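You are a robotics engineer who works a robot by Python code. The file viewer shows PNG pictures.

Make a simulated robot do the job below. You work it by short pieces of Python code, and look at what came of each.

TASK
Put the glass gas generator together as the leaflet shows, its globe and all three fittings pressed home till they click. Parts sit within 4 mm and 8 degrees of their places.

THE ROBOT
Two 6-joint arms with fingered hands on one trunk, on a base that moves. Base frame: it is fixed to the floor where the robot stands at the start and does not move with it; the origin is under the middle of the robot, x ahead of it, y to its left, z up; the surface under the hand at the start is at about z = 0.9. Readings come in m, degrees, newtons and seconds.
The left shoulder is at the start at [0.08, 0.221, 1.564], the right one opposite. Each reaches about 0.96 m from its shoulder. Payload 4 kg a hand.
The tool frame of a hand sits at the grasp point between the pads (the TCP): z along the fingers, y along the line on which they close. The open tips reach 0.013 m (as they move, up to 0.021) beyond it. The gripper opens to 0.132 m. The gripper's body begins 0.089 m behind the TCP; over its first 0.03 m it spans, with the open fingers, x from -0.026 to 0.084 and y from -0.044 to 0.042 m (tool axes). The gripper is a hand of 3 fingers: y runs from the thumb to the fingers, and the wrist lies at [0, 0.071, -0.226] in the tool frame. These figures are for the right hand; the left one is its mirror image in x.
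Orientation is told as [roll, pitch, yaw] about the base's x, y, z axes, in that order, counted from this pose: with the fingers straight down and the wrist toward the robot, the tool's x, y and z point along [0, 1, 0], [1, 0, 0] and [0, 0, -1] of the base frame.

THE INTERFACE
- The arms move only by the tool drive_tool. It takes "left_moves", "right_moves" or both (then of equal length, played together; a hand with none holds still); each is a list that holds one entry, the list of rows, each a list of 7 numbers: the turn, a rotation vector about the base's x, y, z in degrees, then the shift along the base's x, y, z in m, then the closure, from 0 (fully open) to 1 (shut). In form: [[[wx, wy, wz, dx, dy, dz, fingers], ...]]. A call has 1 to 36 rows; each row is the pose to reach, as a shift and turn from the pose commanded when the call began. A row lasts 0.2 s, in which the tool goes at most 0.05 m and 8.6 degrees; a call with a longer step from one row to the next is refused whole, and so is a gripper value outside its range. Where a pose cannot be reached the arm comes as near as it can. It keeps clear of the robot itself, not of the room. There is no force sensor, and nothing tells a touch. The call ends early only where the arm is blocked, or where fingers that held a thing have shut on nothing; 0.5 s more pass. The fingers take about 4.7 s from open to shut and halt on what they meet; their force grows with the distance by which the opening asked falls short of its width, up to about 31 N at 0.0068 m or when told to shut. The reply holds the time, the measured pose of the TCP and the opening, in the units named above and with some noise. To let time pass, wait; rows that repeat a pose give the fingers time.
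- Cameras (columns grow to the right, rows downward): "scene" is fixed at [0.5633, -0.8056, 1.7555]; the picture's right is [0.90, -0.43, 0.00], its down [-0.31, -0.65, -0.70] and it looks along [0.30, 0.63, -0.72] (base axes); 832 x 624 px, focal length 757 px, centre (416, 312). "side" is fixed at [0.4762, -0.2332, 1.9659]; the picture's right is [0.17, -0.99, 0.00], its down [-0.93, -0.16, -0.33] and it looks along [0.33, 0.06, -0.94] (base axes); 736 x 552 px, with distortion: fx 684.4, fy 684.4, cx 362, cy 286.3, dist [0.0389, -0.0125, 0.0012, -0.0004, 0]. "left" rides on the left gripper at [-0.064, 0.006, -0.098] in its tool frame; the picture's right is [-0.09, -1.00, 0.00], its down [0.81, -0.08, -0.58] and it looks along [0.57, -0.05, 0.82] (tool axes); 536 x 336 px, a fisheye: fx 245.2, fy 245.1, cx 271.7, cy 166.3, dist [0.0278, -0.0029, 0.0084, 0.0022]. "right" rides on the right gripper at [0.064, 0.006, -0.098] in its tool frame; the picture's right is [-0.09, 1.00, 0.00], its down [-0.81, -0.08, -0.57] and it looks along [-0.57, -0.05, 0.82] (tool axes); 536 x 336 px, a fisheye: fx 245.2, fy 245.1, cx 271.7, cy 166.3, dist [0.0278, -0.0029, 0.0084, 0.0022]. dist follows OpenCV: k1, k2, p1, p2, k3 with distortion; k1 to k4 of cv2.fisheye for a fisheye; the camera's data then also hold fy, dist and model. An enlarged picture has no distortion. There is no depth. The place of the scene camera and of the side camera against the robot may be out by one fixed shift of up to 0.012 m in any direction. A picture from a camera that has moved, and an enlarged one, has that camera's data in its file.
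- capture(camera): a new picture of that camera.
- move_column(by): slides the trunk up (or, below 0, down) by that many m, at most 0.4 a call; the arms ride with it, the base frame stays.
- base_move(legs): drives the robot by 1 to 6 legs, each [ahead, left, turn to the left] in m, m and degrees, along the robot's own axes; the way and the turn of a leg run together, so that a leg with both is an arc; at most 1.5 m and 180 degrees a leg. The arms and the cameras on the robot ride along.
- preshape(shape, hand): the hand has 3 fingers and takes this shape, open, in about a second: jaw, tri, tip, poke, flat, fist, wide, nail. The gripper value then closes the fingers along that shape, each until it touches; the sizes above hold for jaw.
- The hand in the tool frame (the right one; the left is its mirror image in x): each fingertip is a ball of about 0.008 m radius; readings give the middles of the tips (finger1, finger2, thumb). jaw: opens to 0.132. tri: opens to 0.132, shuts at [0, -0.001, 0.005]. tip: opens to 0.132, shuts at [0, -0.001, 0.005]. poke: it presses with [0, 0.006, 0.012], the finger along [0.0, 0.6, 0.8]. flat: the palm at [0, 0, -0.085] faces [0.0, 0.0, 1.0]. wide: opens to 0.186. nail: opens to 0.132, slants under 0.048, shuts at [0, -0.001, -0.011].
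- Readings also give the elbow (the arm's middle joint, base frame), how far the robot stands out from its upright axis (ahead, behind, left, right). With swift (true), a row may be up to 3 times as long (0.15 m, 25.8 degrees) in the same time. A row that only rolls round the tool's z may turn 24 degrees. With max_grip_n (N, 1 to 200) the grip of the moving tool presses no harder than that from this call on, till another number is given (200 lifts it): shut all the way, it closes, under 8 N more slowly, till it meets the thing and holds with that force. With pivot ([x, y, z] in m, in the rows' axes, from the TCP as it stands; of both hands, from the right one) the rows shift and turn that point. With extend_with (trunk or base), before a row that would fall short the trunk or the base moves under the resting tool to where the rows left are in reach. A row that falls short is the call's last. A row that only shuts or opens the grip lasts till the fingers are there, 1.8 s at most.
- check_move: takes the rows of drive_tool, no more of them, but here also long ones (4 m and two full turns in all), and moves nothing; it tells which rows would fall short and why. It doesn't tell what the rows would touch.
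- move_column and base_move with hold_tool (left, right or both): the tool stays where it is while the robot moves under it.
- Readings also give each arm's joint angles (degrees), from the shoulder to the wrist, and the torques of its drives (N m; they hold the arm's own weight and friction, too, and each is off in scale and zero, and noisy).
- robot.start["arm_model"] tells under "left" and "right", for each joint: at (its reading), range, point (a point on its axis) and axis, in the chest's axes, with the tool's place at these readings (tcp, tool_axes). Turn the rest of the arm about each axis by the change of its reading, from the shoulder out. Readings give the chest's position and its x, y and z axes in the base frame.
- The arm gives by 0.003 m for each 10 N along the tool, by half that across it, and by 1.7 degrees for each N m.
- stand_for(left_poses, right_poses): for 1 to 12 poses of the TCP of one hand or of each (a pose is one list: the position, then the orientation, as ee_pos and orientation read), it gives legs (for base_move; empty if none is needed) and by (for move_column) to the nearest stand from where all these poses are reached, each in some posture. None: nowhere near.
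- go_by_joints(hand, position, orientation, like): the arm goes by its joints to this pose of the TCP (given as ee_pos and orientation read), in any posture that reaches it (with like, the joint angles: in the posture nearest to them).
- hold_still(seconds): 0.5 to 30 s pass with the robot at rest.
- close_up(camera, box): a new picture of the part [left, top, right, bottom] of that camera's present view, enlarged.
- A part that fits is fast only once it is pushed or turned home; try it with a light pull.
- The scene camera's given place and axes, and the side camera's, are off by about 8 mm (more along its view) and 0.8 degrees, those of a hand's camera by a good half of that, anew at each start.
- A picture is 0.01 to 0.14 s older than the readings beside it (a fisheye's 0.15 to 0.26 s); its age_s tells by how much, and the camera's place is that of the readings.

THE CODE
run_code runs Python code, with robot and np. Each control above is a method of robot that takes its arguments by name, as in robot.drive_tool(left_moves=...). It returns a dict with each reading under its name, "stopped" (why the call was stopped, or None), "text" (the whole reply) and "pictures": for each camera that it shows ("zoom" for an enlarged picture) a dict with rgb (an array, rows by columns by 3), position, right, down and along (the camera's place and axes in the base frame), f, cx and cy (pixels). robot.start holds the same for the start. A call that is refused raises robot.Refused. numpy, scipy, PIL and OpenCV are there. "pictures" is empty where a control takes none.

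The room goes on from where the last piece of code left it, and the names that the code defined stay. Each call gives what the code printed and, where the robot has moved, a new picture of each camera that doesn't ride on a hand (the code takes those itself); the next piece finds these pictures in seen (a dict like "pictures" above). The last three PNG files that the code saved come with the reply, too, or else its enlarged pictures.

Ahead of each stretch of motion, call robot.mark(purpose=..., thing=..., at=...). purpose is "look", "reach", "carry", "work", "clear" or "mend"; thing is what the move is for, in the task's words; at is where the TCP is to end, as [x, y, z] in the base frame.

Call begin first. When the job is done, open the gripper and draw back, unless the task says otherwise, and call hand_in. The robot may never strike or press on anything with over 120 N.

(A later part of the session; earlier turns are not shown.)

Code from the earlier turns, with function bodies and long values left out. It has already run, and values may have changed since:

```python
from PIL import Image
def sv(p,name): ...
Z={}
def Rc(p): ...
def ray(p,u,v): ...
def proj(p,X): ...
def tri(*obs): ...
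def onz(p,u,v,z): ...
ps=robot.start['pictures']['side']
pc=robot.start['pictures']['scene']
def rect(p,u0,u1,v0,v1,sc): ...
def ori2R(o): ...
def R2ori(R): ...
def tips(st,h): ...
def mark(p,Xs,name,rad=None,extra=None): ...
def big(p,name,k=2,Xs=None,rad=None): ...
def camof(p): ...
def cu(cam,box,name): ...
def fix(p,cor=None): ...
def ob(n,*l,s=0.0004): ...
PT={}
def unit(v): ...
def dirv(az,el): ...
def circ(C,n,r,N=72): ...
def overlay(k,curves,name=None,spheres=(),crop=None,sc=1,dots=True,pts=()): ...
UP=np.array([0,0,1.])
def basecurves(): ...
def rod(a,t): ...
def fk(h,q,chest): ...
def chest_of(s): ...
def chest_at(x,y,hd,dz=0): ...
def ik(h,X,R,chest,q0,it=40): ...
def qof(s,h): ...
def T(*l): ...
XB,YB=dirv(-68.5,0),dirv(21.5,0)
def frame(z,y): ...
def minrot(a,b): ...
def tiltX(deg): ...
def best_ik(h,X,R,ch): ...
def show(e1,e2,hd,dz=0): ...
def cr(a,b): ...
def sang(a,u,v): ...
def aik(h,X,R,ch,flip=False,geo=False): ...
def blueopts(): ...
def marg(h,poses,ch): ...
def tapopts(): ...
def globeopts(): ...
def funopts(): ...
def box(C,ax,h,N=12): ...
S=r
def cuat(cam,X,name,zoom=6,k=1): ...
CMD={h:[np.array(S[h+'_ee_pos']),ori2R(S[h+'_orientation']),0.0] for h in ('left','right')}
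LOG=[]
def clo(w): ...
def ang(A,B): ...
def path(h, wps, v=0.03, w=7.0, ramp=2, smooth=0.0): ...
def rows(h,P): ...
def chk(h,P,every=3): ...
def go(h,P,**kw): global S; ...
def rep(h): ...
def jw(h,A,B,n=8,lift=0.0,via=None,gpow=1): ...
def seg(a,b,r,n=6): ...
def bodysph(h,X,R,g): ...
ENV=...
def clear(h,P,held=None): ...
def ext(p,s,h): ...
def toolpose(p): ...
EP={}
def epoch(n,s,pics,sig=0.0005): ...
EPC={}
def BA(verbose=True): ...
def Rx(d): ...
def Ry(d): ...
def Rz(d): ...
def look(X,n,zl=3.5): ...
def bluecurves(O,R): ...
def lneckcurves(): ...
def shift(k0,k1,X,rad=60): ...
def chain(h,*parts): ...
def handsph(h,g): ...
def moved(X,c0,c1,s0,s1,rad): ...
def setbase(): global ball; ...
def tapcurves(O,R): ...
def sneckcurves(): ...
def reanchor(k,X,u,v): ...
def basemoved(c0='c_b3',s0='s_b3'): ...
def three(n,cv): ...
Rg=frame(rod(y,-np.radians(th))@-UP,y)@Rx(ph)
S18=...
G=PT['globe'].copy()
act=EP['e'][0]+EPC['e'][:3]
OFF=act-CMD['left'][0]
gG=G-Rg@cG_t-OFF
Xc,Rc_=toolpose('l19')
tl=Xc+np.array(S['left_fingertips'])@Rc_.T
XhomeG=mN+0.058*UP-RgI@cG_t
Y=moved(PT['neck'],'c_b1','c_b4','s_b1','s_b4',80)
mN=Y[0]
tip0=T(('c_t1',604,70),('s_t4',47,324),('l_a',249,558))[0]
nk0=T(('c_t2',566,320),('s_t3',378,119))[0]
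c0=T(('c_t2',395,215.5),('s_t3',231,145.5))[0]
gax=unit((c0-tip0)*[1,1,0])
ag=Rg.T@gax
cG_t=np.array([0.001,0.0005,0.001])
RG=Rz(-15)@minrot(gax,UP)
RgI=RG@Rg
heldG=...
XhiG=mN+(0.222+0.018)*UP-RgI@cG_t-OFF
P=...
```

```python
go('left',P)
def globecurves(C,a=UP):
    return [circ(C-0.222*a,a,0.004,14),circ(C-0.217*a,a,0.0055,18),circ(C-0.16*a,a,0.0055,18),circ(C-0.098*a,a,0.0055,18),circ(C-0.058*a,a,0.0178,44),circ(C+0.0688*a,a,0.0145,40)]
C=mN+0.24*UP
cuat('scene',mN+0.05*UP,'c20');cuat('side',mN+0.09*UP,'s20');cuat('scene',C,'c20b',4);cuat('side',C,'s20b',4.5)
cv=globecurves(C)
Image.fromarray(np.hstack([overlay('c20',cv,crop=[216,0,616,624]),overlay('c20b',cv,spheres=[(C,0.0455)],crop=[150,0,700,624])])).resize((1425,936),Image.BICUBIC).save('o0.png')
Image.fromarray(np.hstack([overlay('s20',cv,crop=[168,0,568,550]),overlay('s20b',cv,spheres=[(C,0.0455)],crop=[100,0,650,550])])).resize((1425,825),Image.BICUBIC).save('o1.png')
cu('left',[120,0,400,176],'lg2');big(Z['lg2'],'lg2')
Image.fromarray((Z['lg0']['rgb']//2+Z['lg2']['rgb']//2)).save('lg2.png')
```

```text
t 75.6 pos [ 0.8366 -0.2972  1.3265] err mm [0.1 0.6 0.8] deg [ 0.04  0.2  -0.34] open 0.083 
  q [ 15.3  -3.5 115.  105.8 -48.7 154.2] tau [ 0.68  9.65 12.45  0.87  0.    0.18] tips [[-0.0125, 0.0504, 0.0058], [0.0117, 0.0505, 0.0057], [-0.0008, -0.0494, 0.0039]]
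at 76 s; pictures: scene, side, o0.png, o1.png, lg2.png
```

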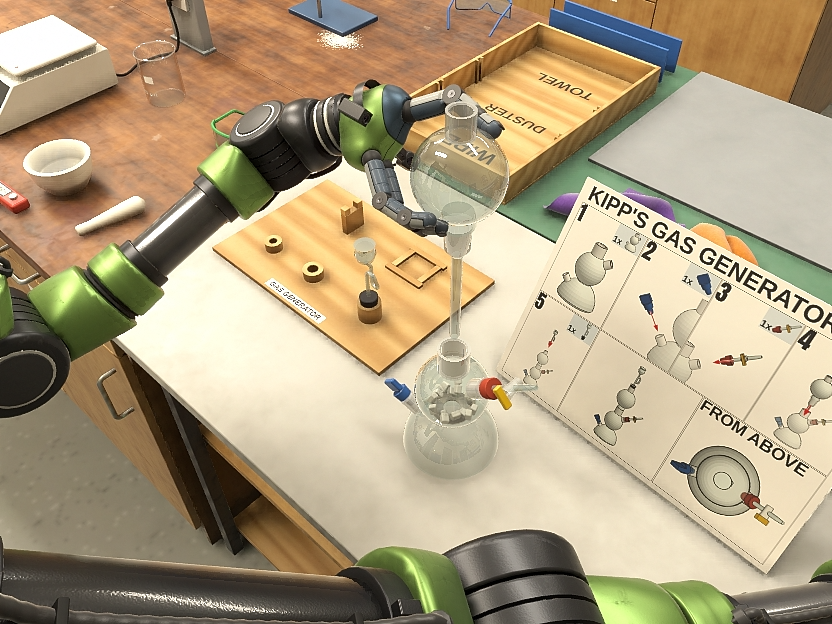

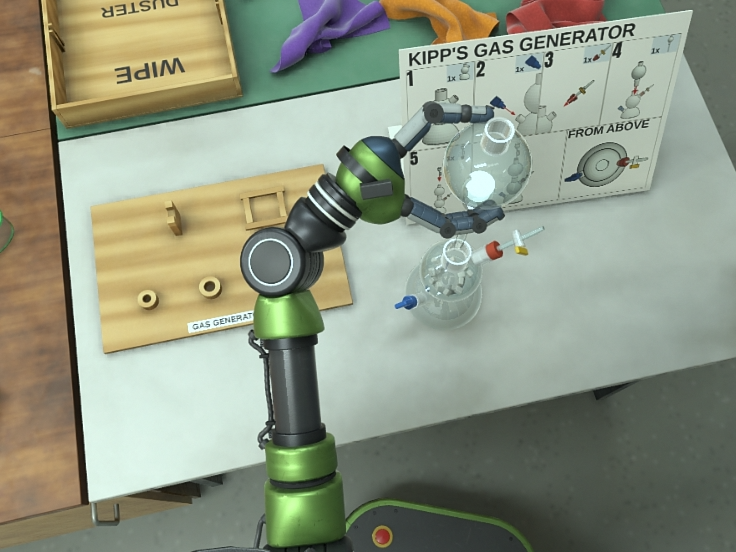

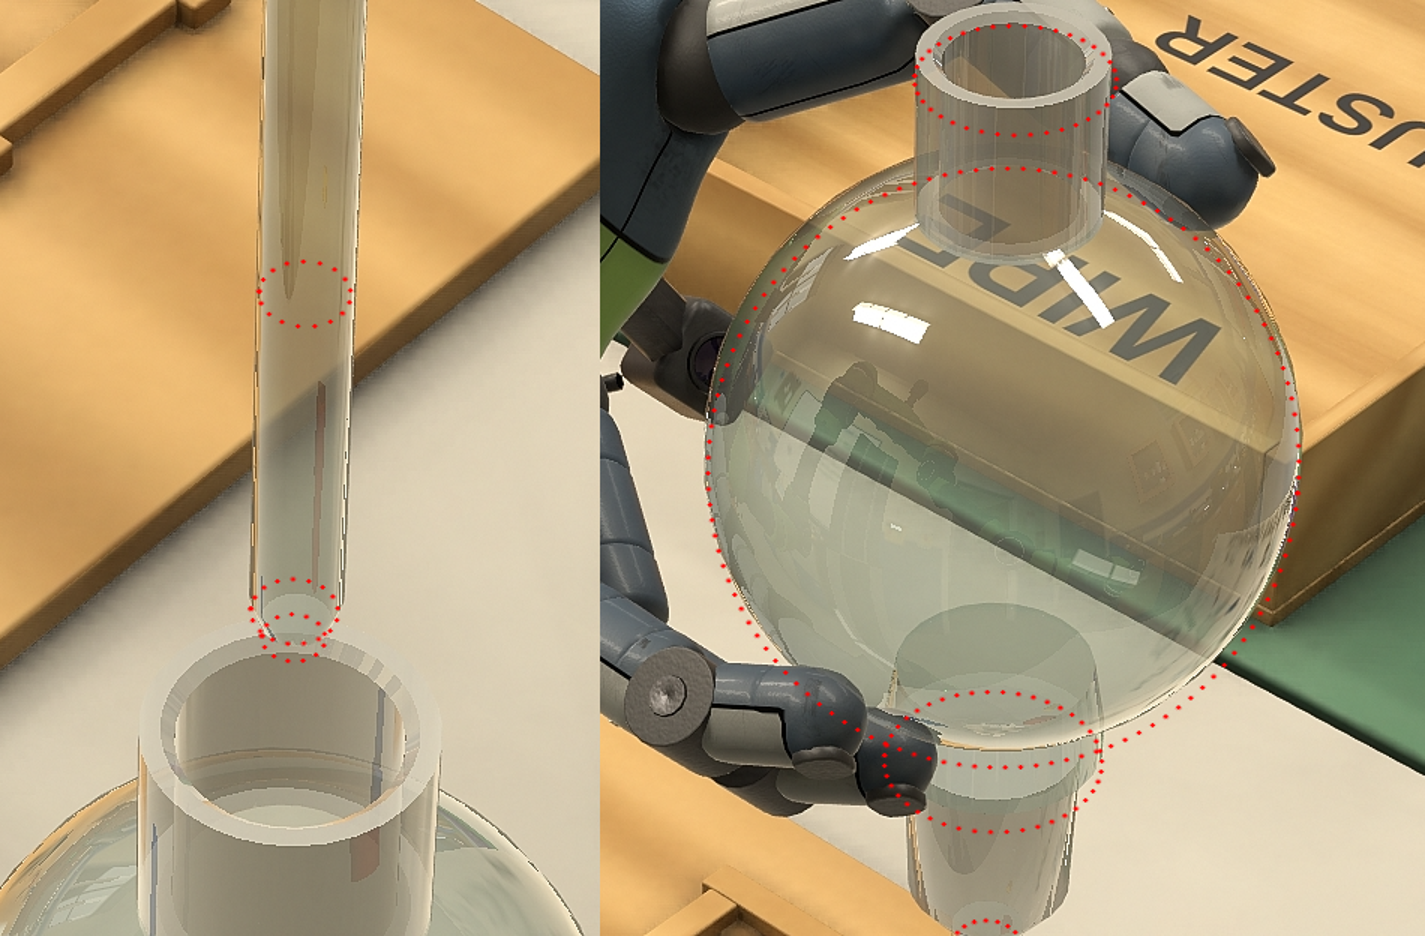

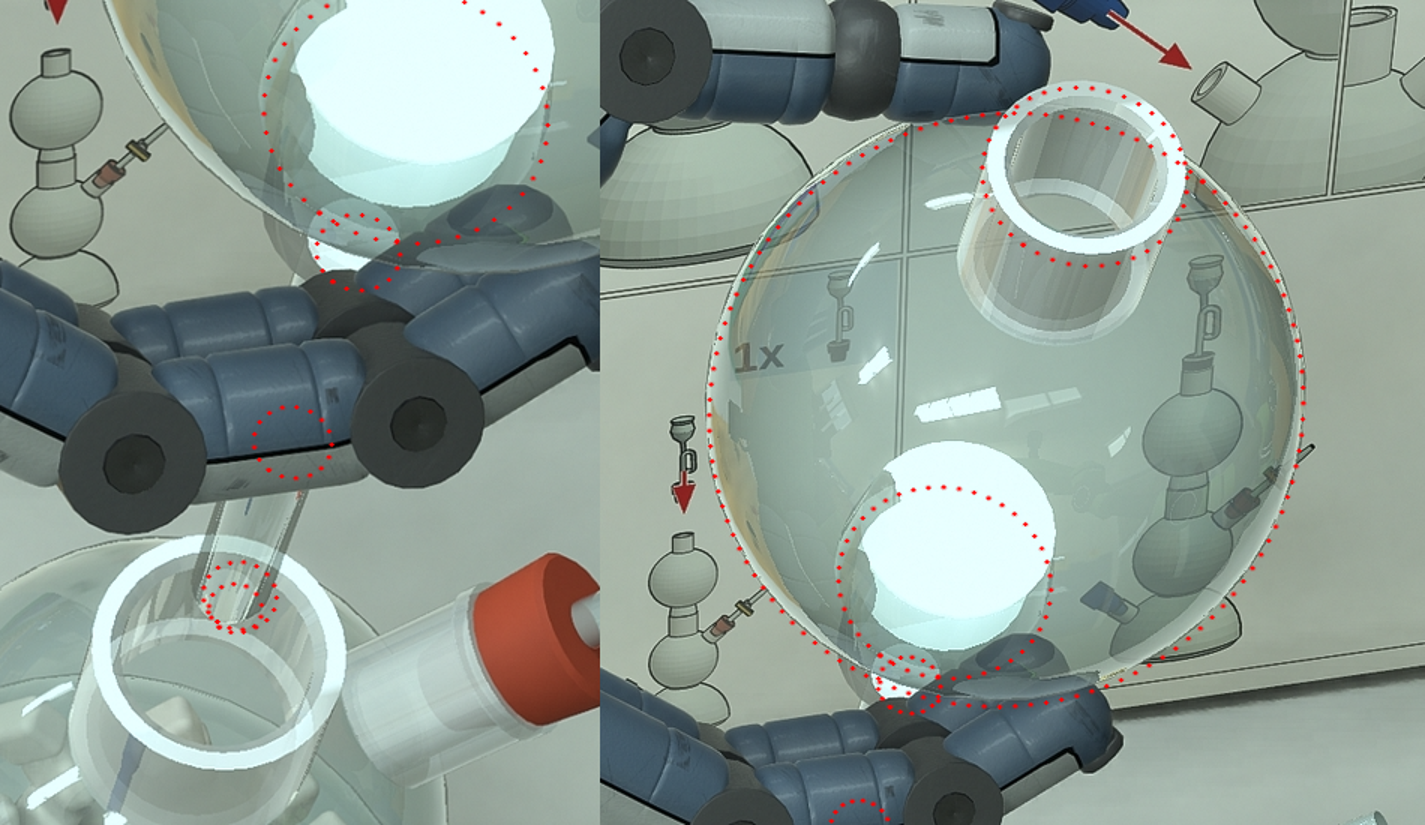

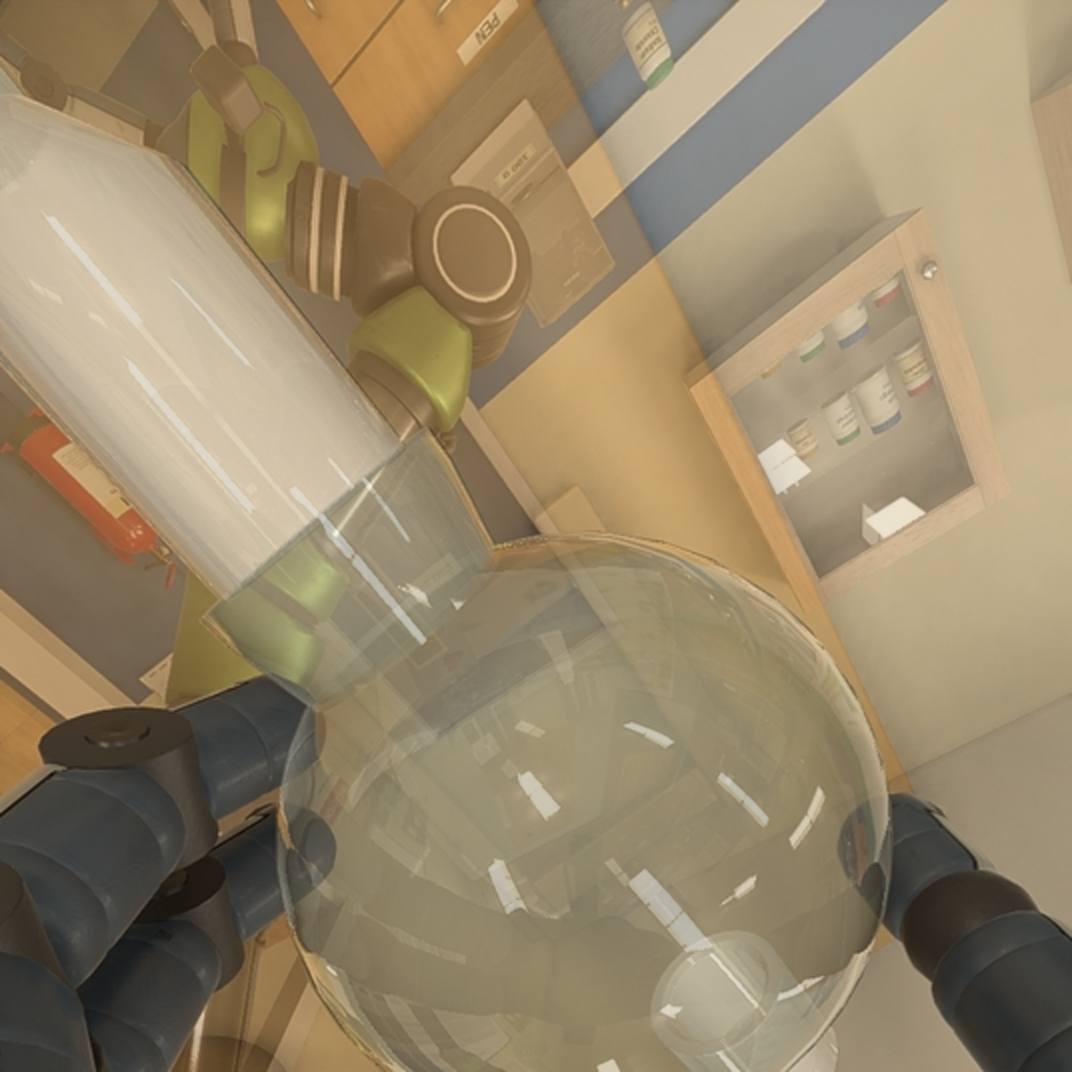

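```python
Cg,e1=T(('c20b',419.3,301.3),('s20b',370,270));Ng,e2=T(('c20b',425.3,36.7),('s20b',424,111.3));Tg,e3=T(('c20',415.3,413.3),('s20',320.7,400))
print((Cg-mN)*1000,(Ng-mN)*1000,(Tg-mN)*1000,e1,e2,e3)
axn=unit((Cg+Ng)/2-Tg);print(np.degrees(axn))
RgI2=minrot(axn,UP)@RgI
X0=CMD['left'][0]+np.r_[(mN-Cg)[:2],0]
hC=Cg[2]-mN[2]
XhomeG=X0-(hC-0.056)*UP
assert np.linalg.norm((mN-Cg)[:2])<0.005 and ang(RgI2,RgI)<2
P=path('left',[(X0-0.015*UP,RgI2,1.0),(XhomeG+0.036*UP,RgI2,1.0)],v=0.012,ramp=3)
go('left',P)
cuat('scene',mN+0.03*UP,'c21');cuat('side',mN+0.08*UP,'s21',5);cuat('left',mN+0.01*UP,'l21',4,2)
C=mN+0.092*UP;cv=globecurves(C)+[circ(mN,UP,0.0196,44)]
overlay('c21',cv,'o0',spheres=[(C,0.0455)],sc=1.3);overlay('s21',cv,'o1',spheres=[(C,0.0455)],sc=1.3);overlay('l21',cv,'o2')
basemoved('c_b4','s_b4')
overlay('c21',cv,'o0',spheres=[(C,0.0455)],sc=1.3);overlay('s21',cv,'o1',spheres=[(C,0.0455)],sc=1.3);overlay('l21',cv,'o2');
```

```text
[ -0.048    0.0291 243.2444] [ -0.5534   0.2621 312.4615] [ 1.012   1.0964 19.305 ] [0.0004, 0.0004] [0.0003, 0.0003] [0.0004, 0.0004]
[-0.2909 -0.2107 57.2947]
t 79.1 pos [ 0.8354 -0.2987  1.175 ] err mm [-1.1 -0.9  0.6] deg [-0.14  0.09 -0.2 ] open 0.083 
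  q [ 15.1  -4.6  90.5 123.4 -59.1 125.4] tau [ 0.45  8.92 11.66  0.8  -0.69  0.22] tips [[-0.0125, 0.0504, 0.0058], [0.0117, 0.0505, 0.0057], [-0.0008, -0.0494, 0.0039]]
base shift mm: scene (array([0.02, 0.03]), 0.77) side (array([ 0.03, -0.01]), 0.36) neck(side) (array([ 0.02, -0.12]), 0.33)
at 79 s; pictures: scene, side, o0.png, o1.png, o2.png
```

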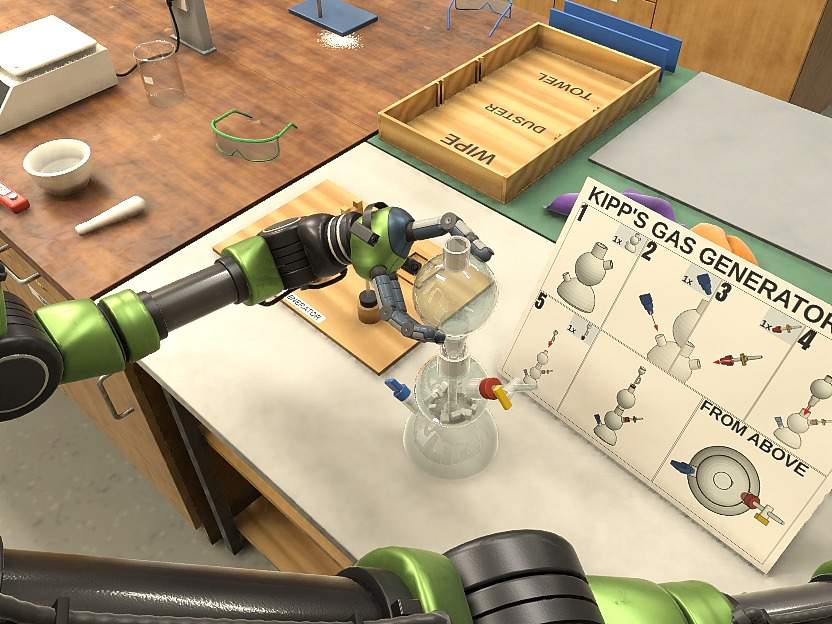

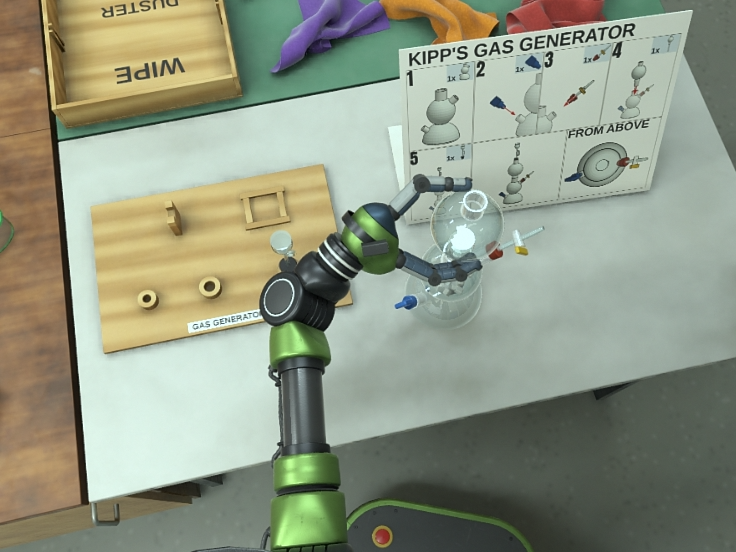

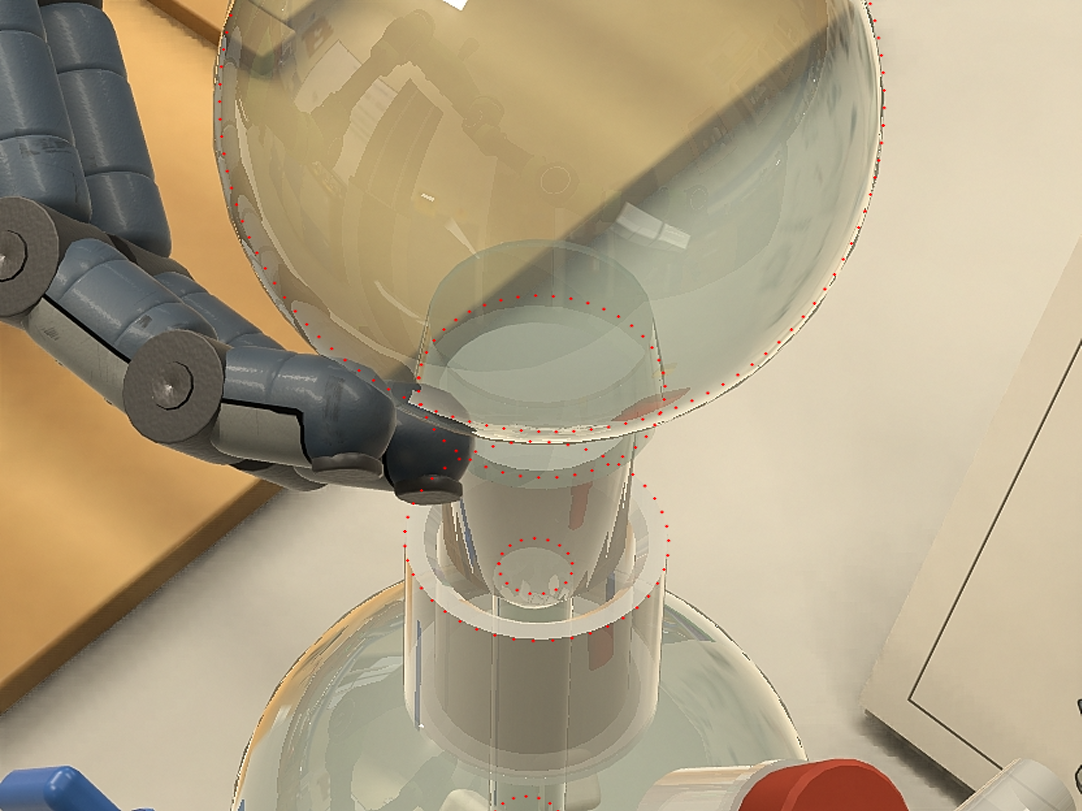

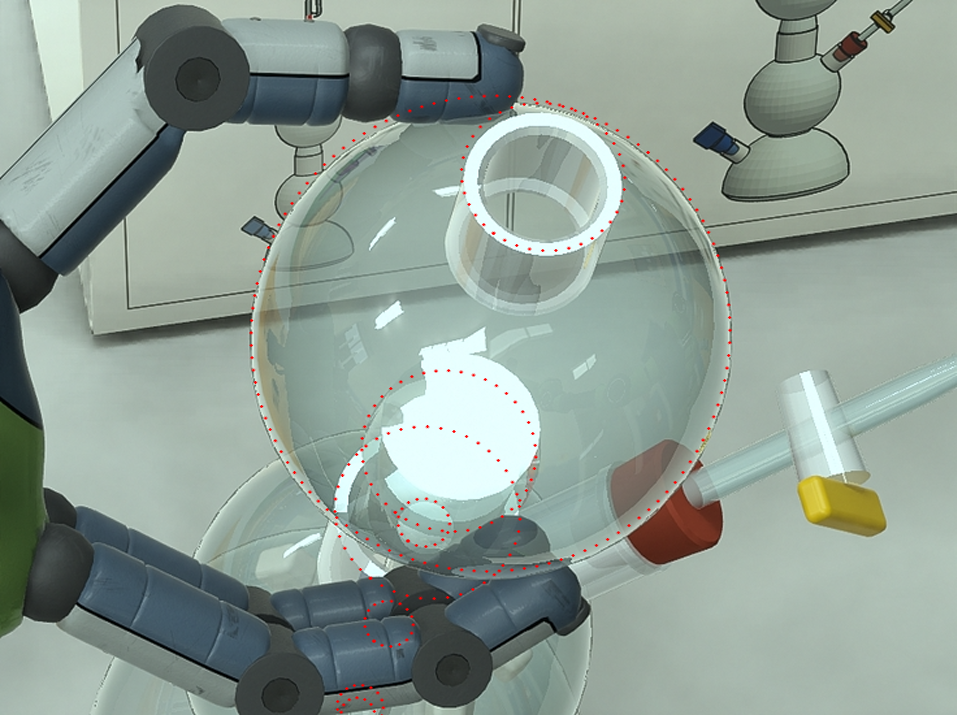

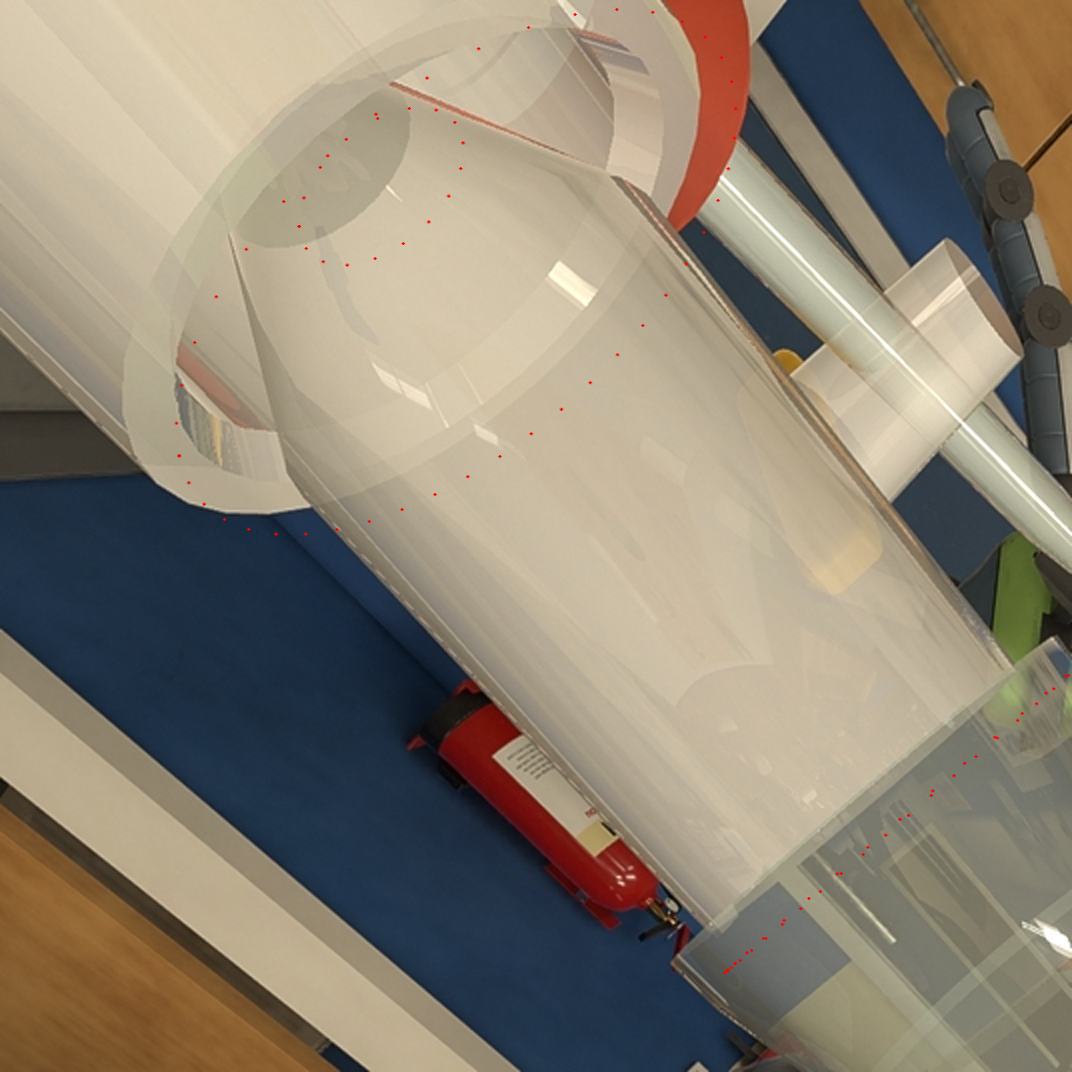

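```python
XhomeG=CMD['left'][0]+np.array([0.0006,0,-0.0335])
go('left',path('left',[(XhomeG+0.028*UP,RgI2,1.0),(XhomeG+0.003*UP,RgI2,1.0)],v=0.005))
if abs(LOG[-1][1][2])<0.003:
    X1=XhomeG-0.003*UP
    robot.mark(purpose='work',thing='globe',at=X1.tolist())
    go('left',path('left',[(X1,RgI2,1.0)],v=0.0016))
basemoved('c_b4','s_b4')
def lookG(n):
    cuat('scene',mN+0.06*UP,'c'+n,5);cuat('side',mN+0.06*UP,'s'+n,5);cu('left',[150,30,300,124],'l'+n);big(Z['l'+n],'l'+n)
lookG('22')
```

```text
t 81.3 pos [ 0.8375 -0.2986  1.1443] err mm [ 0.4 -0.8  0.4] deg [-0.13  0.3  -0.14] open 0.083 
  q [ 15.2  -3.4  84.1 125.7 -62.1 120.6] tau [-0.29  9.99 12.05  0.82 -0.74  0.28] tips [[-0.0125, 0.0504, 0.0058], [0.0117, 0.0505, 0.0057], [-0.0008, -0.0494, 0.0039]]
t 82.8 pos [ 0.8373 -0.2972  1.1419] err mm [0.2 0.6 4. ] deg [-0.24  0.16 -0.26] open 0.083 
  q [ 15.1  -3.1  83.3 126.  -62.5 120.1] tau [-0.77  6.25  6.6  -0.52 -0.37 -0.3 ] tips [[-0.0125, 0.0504, 0.0058], [0.0117, 0.0505, 0.0057], [-0.0003, -0.0509, 0.0039]]
base shift mm: scene (array([0.01, 0.04]), 0.74) side (array([-0.18,  0.13]), 0.38) neck(side) (array([-0.04,  0.18]), 0.33)
at 83 s; pictures: scene, side, c22.png, s22.png, l22.png
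```

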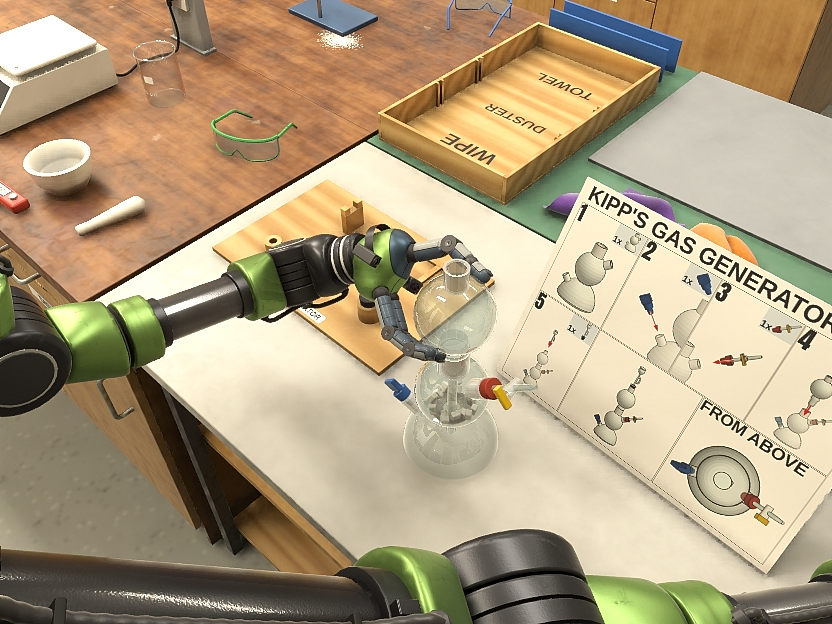

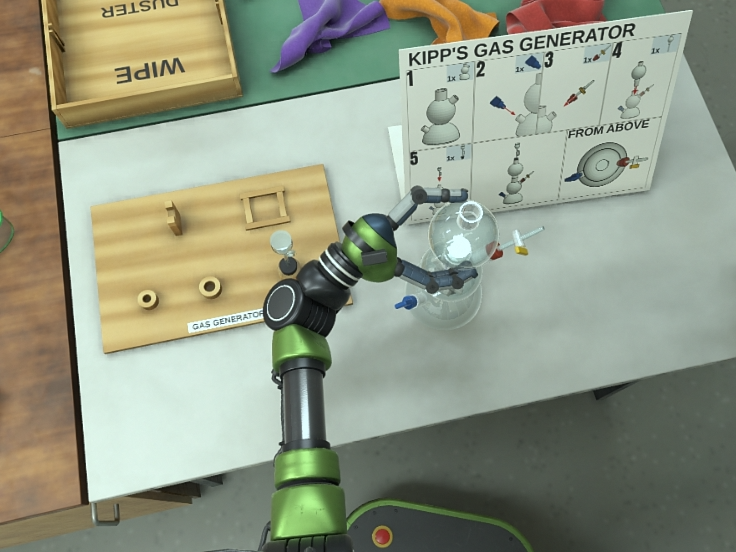

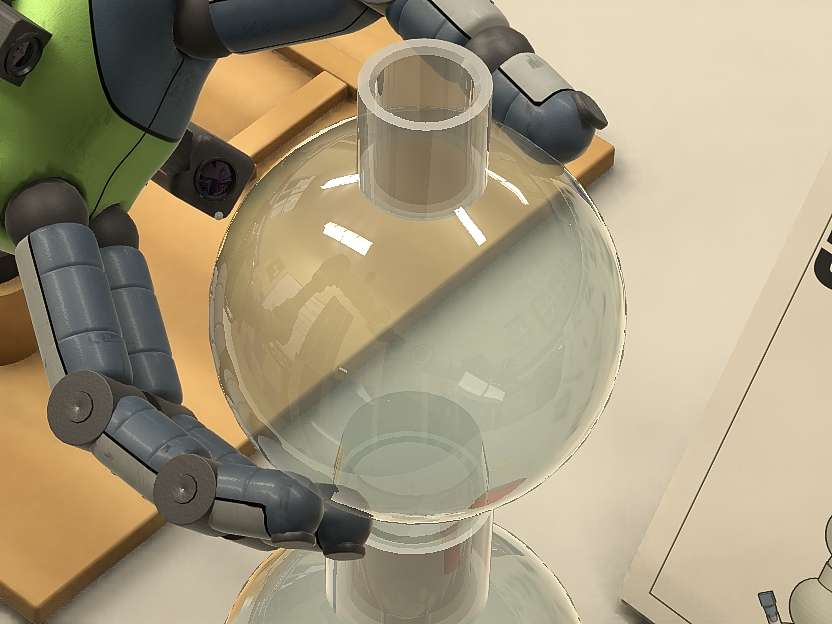

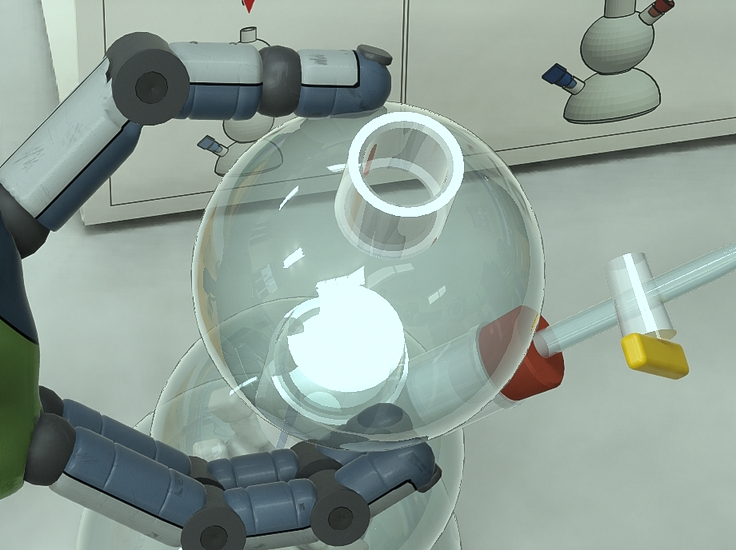

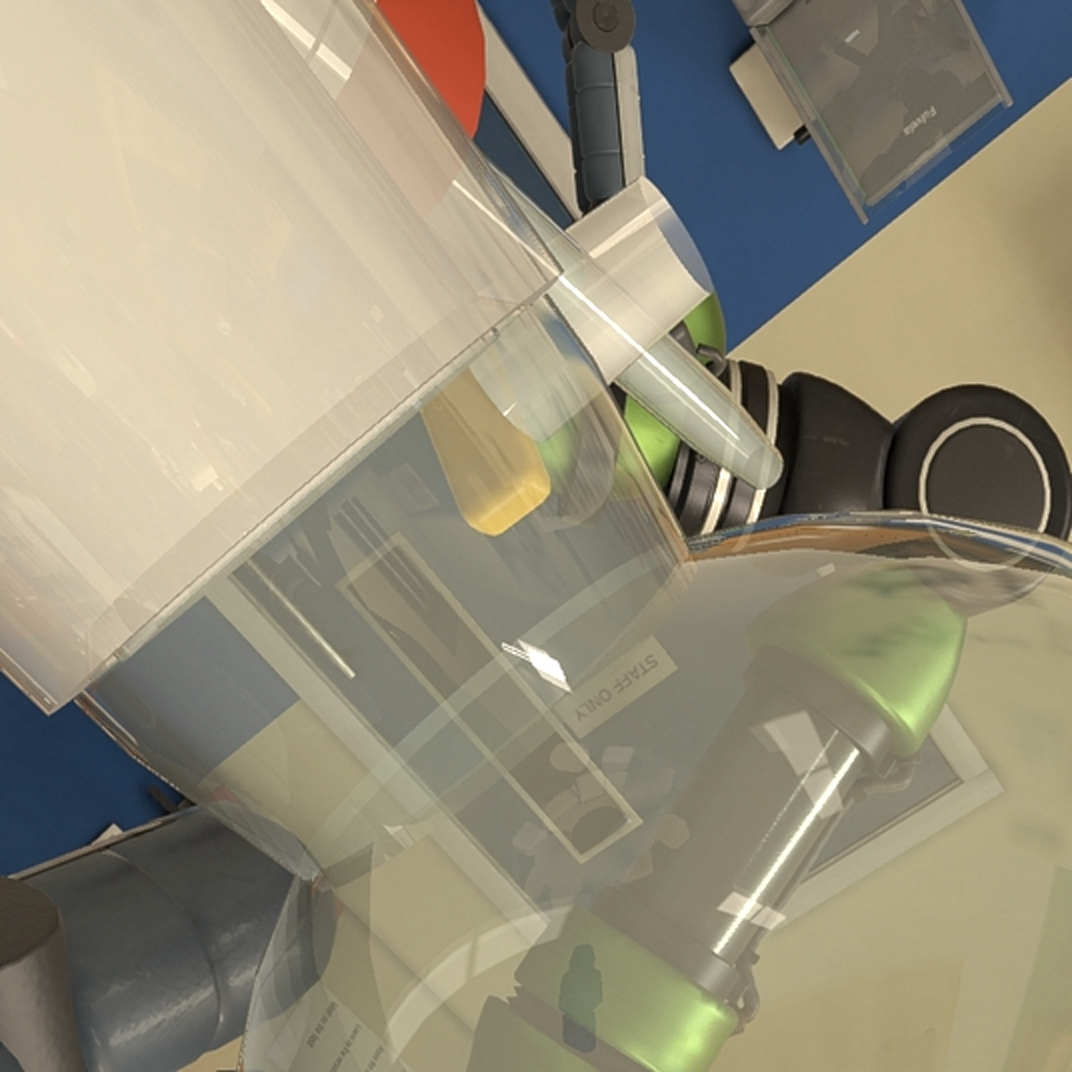

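```python
X1=XhomeG-0.0045*UP
robot.mark(purpose='work',thing='globe',at=X1.tolist())
go('left',path('left',[(X1,RgI2,1.0)],v=0.0016))
X1=XhomeG+0.003*UP
robot.mark(purpose='work',thing='globe',at=X1.tolist())
go('left',path('left',[(X1,RgI2,1.0)],v=0.0018))
basemoved('c_b4','s_b4');lookG('23')
Ng=mN+0.127*UP
print('globe top shift',shift('c22','c23',Ng,60),shift('s22','s23',Ng,55))
```

```text
t 83.6 pos [ 0.8366 -0.2977  1.141 ] err mm [-0.5  0.1  4.6] deg [-0.28  0.04 -0.33] open 0.0834 
  q [ 15.1  -3.   82.9 126.1 -62.8 120. ] tau [ 1.22  3.87  4.32 -1.11 -0.01 -0.59] tips [[-0.0125, 0.0492, 0.005], [0.0113, 0.0497, 0.0049], [0.0008, -0.0527, 0.0037]]
t 85.0 pos [ 0.8359 -0.2992  1.1422] err mm [-1.2 -1.4 -1.7] deg [ 0.05  0.26 -0.21] open 0.0833 
  q [ 15.1  -3.5  84.1 125.6 -62.1 120.4] tau [-0.08 10.76 14.7   1.61 -0.94  0.46] tips [[-0.0125, 0.0492, 0.005], [0.0117, 0.0504, 0.0062], [-0.0002, -0.0509, 0.0044]]
base shift mm: scene (array([-0.16,  0.07]), 0.73) side (array([-0.2 ,  0.26]), 0.38) neck(side) (array([-0.  ,  0.32]), 0.34)
globe top shift (array([-0.08,  0.16]), 0.95) (array([0.15, 0.17]), 0.95)
at 85 s; pictures: scene, side, c23.png, s23.png, l23.png
```

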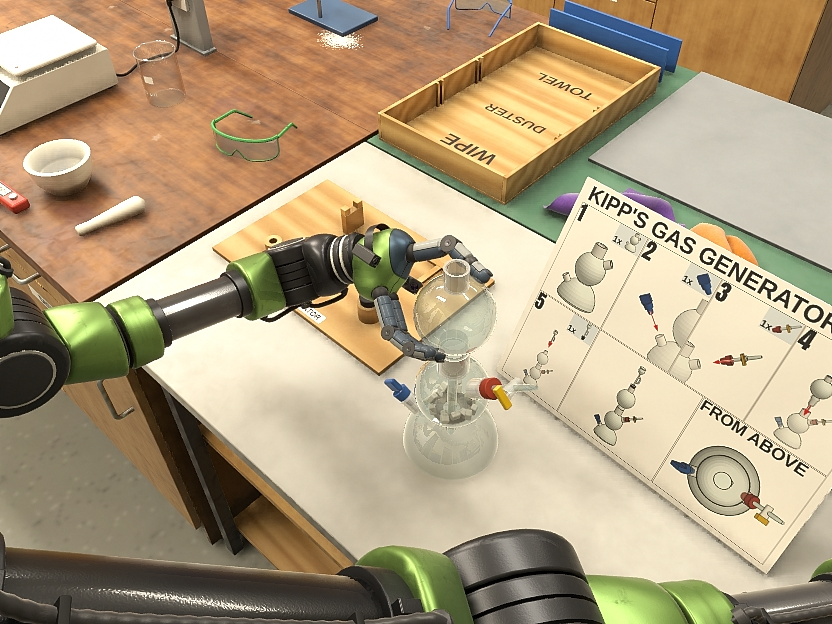

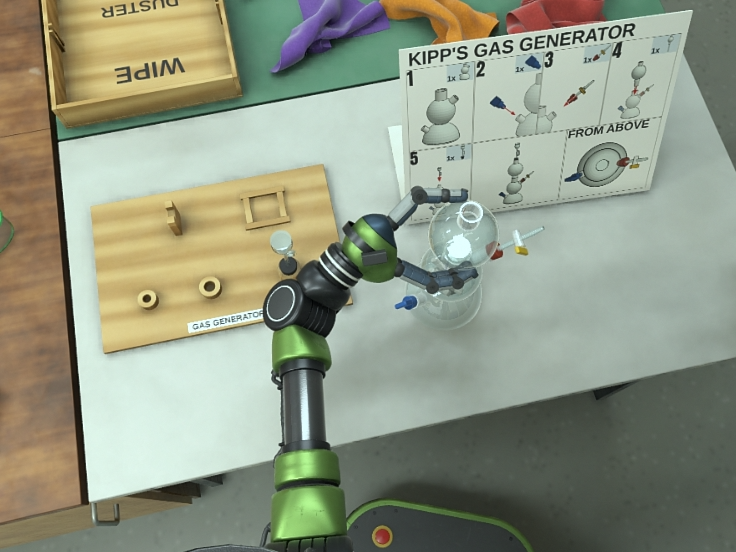

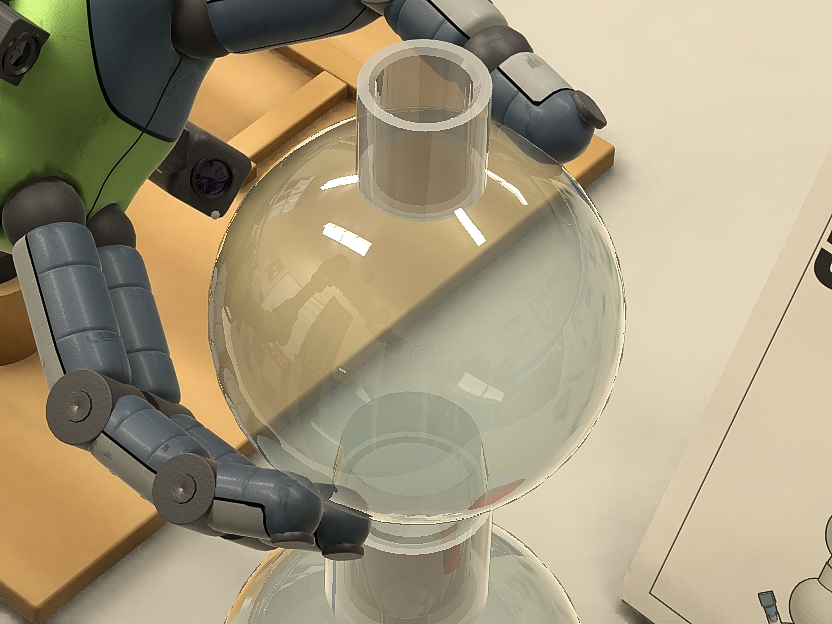

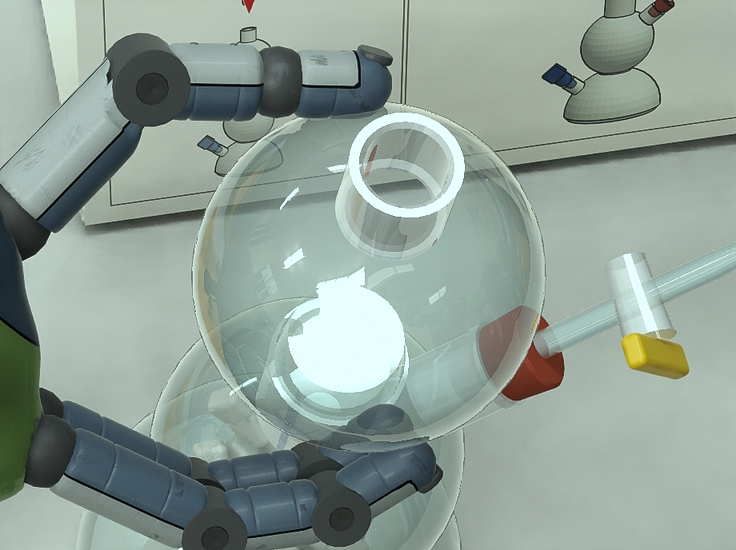

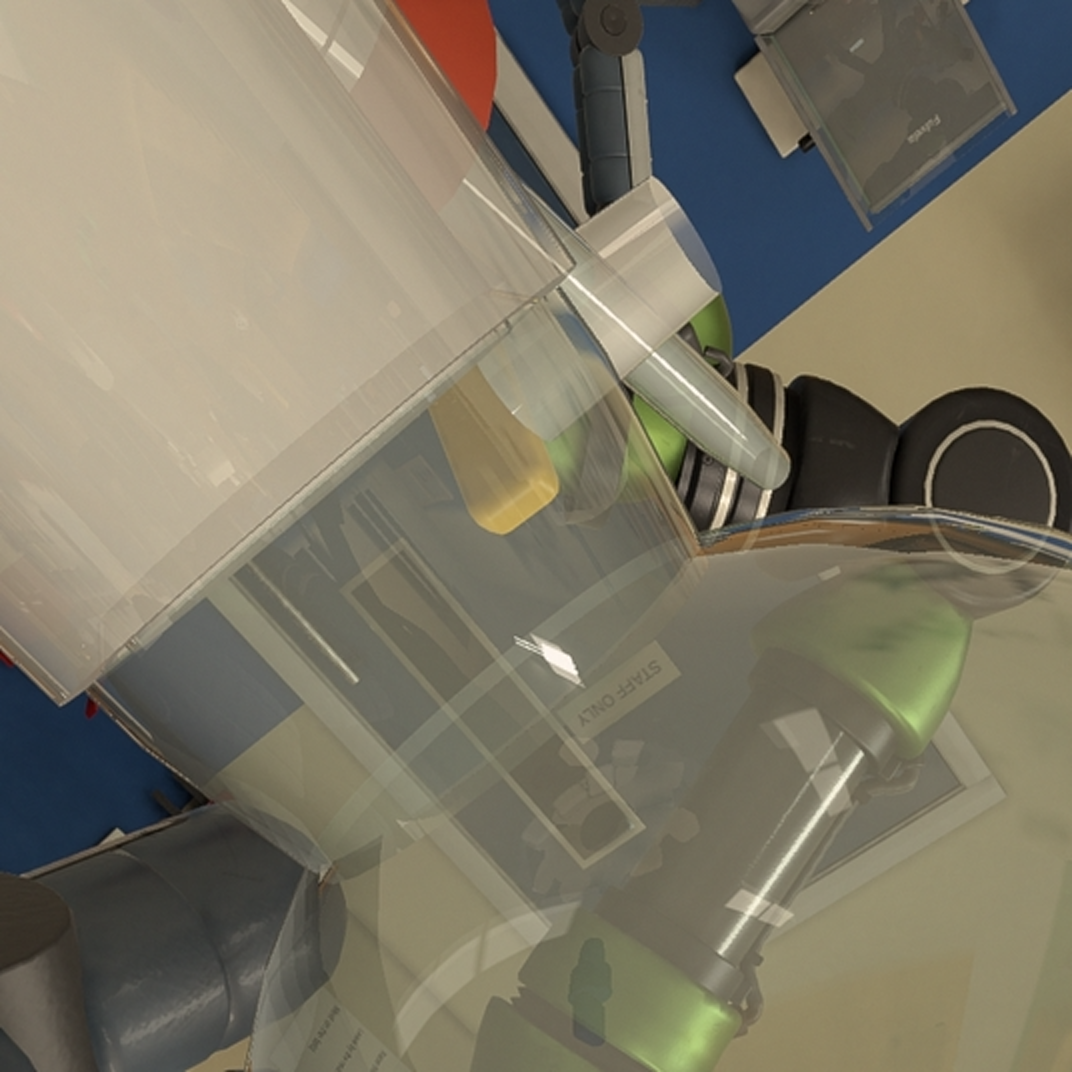

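```python
mG,e=T(('c23',424.5,85),('s23',406,165));print(mG,e,mG-mN)
ft=PT['funtop'].copy();print(ft,PT['blktop'])
ENV['globe']=[(mN[0],mN[1],mN[2]+0.058,0.046)]+seg(mN,mN+0.012*UP,0.018,2)+seg(mG-0.02*UP,mG-0.008*UP,0.0165,3)
def vis(B,X):
    out=[]
    for p in (pc,ps):
        d=unit(p['position']-X);v=B[:,:3]-X;t=np.clip(v@d,0,None);out.append(round(float((np.linalg.norm(v-np.outer(t,d),axis=1)-B[:,3]).min()),3))
    return out
ch=chest_of(S)
for az in (110,120,135,150,165):
    for th in (35,45,55):
        y=dirv(az,0);R=frame(rod(y,-np.radians(th))@-UP,y)
        ps_=[(ft-0.016*UP,R),(mG+0.125*UP,R),(mG+0.097*UP,R)]
        print(az,th,round(marg('left',ps_,ch)),[np.round(aik('left',*x,ch)).astype(int).tolist() for x in ps_[:2]],vis(bodysph('left',*ps_[1],0.8),mG+0.015*UP))
cuat('scene',ft-0.06*UP,'cf',6)
cv=[circ(ft,UP,0.0158,40),circ(ft-0.017*UP,UP,0.0165,40),circ(ft-0.028*UP,UP,0.012,30),circ(PT['blktop'],UP,0.0145,36),circ(PT['blktop']-0.012*UP,UP,0.0135,36)]
overlay('c11',cv,'o0',crop=[620,220,832,624],sc=2.5);overlay('c_t2',cv,'o1',crop=[20,150,260,624],sc=2);
```

```text
[ 0.8352 -0.3007  1.2138] [0.0002, 0.0002] [ 0.     -0.      0.1278]
[ 0.8264 -0.0495  1.0521] [ 0.8264 -0.0494  0.9508]
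110 35 8 [[28, -5, 107, 45, -78, 69], [-15, 20, 138, 16, -107, 125]] [0.063, -0.06]
110 45 6 [[29, -10, 108, 50, -68, 58], [-19, 13, 141, 9, -97, 118]] [0.056, -0.024]
110 55 4 [[30, -14, 106, 58, -60, 44], [-22, 6, 143, 3, -85, 113]] [0.048, -0.006]
120 35 9 [[24, -7, 109, 39, -69, 80], [-20, 20, 137, 4, -106, 130]] [0.065, -0.034]
120 45 8 [[24, -12, 109, 43, -57, 69], [-24, 14, 139, -4, -96, 125]] [0.061, -0.006]
120 55 7 [[23, -16, 108, 50, -46, 56], [-28, 8, 140, -12, -85, 121]] [0.046, -0.008]
135 35 11 [[18, -8, 110, 26, -57, 100], [-25, 22, 133, -12, -104, 139]] [0.057, -0.002]
135 45 13 [[15, -13, 110, 24, -44, 95], [-30, 17, 134, -21, -96, 135]] [0.041, -0.005]
135 55 14 [[13, -16, 108, 23, -30, 89], [-34, 13, 133, -30, -87, 132]] [0.03, -0.006]
150 35 10 [[11, -7, 109, 6, -51, 125], [-29, 25, 127, -27, -105, 148]] [0.045, 0.003]
150 45 17 [[7, -10, 108, -5, -41, 128], [-33, 21, 126, -36, -98, 145]] [0.024, 0.002]
150 55 22 [[3, -13, 105, -21, -31, 138], [-37, 18, 125, -45, -91, 143]] [0.005, 0.001]
165 35 9 [[6, -4, 106, -14, -53, 150], [-31, 28, 120, -39, -106, 157]] [0.047, 0.01]
165 45 14 [[1, -6, 104, -29, -47, 157], [-34, 26, 118, -48, -101, 154]] [0.024, 0.009]
165 55 4 [[-3, -7, 100, -46, -43, 167], [-38, 24, 115, -57, -96, 152]] [-0.014, 0.008]
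at 85 s; pictures: cf.png, o0.png, o1.png
```

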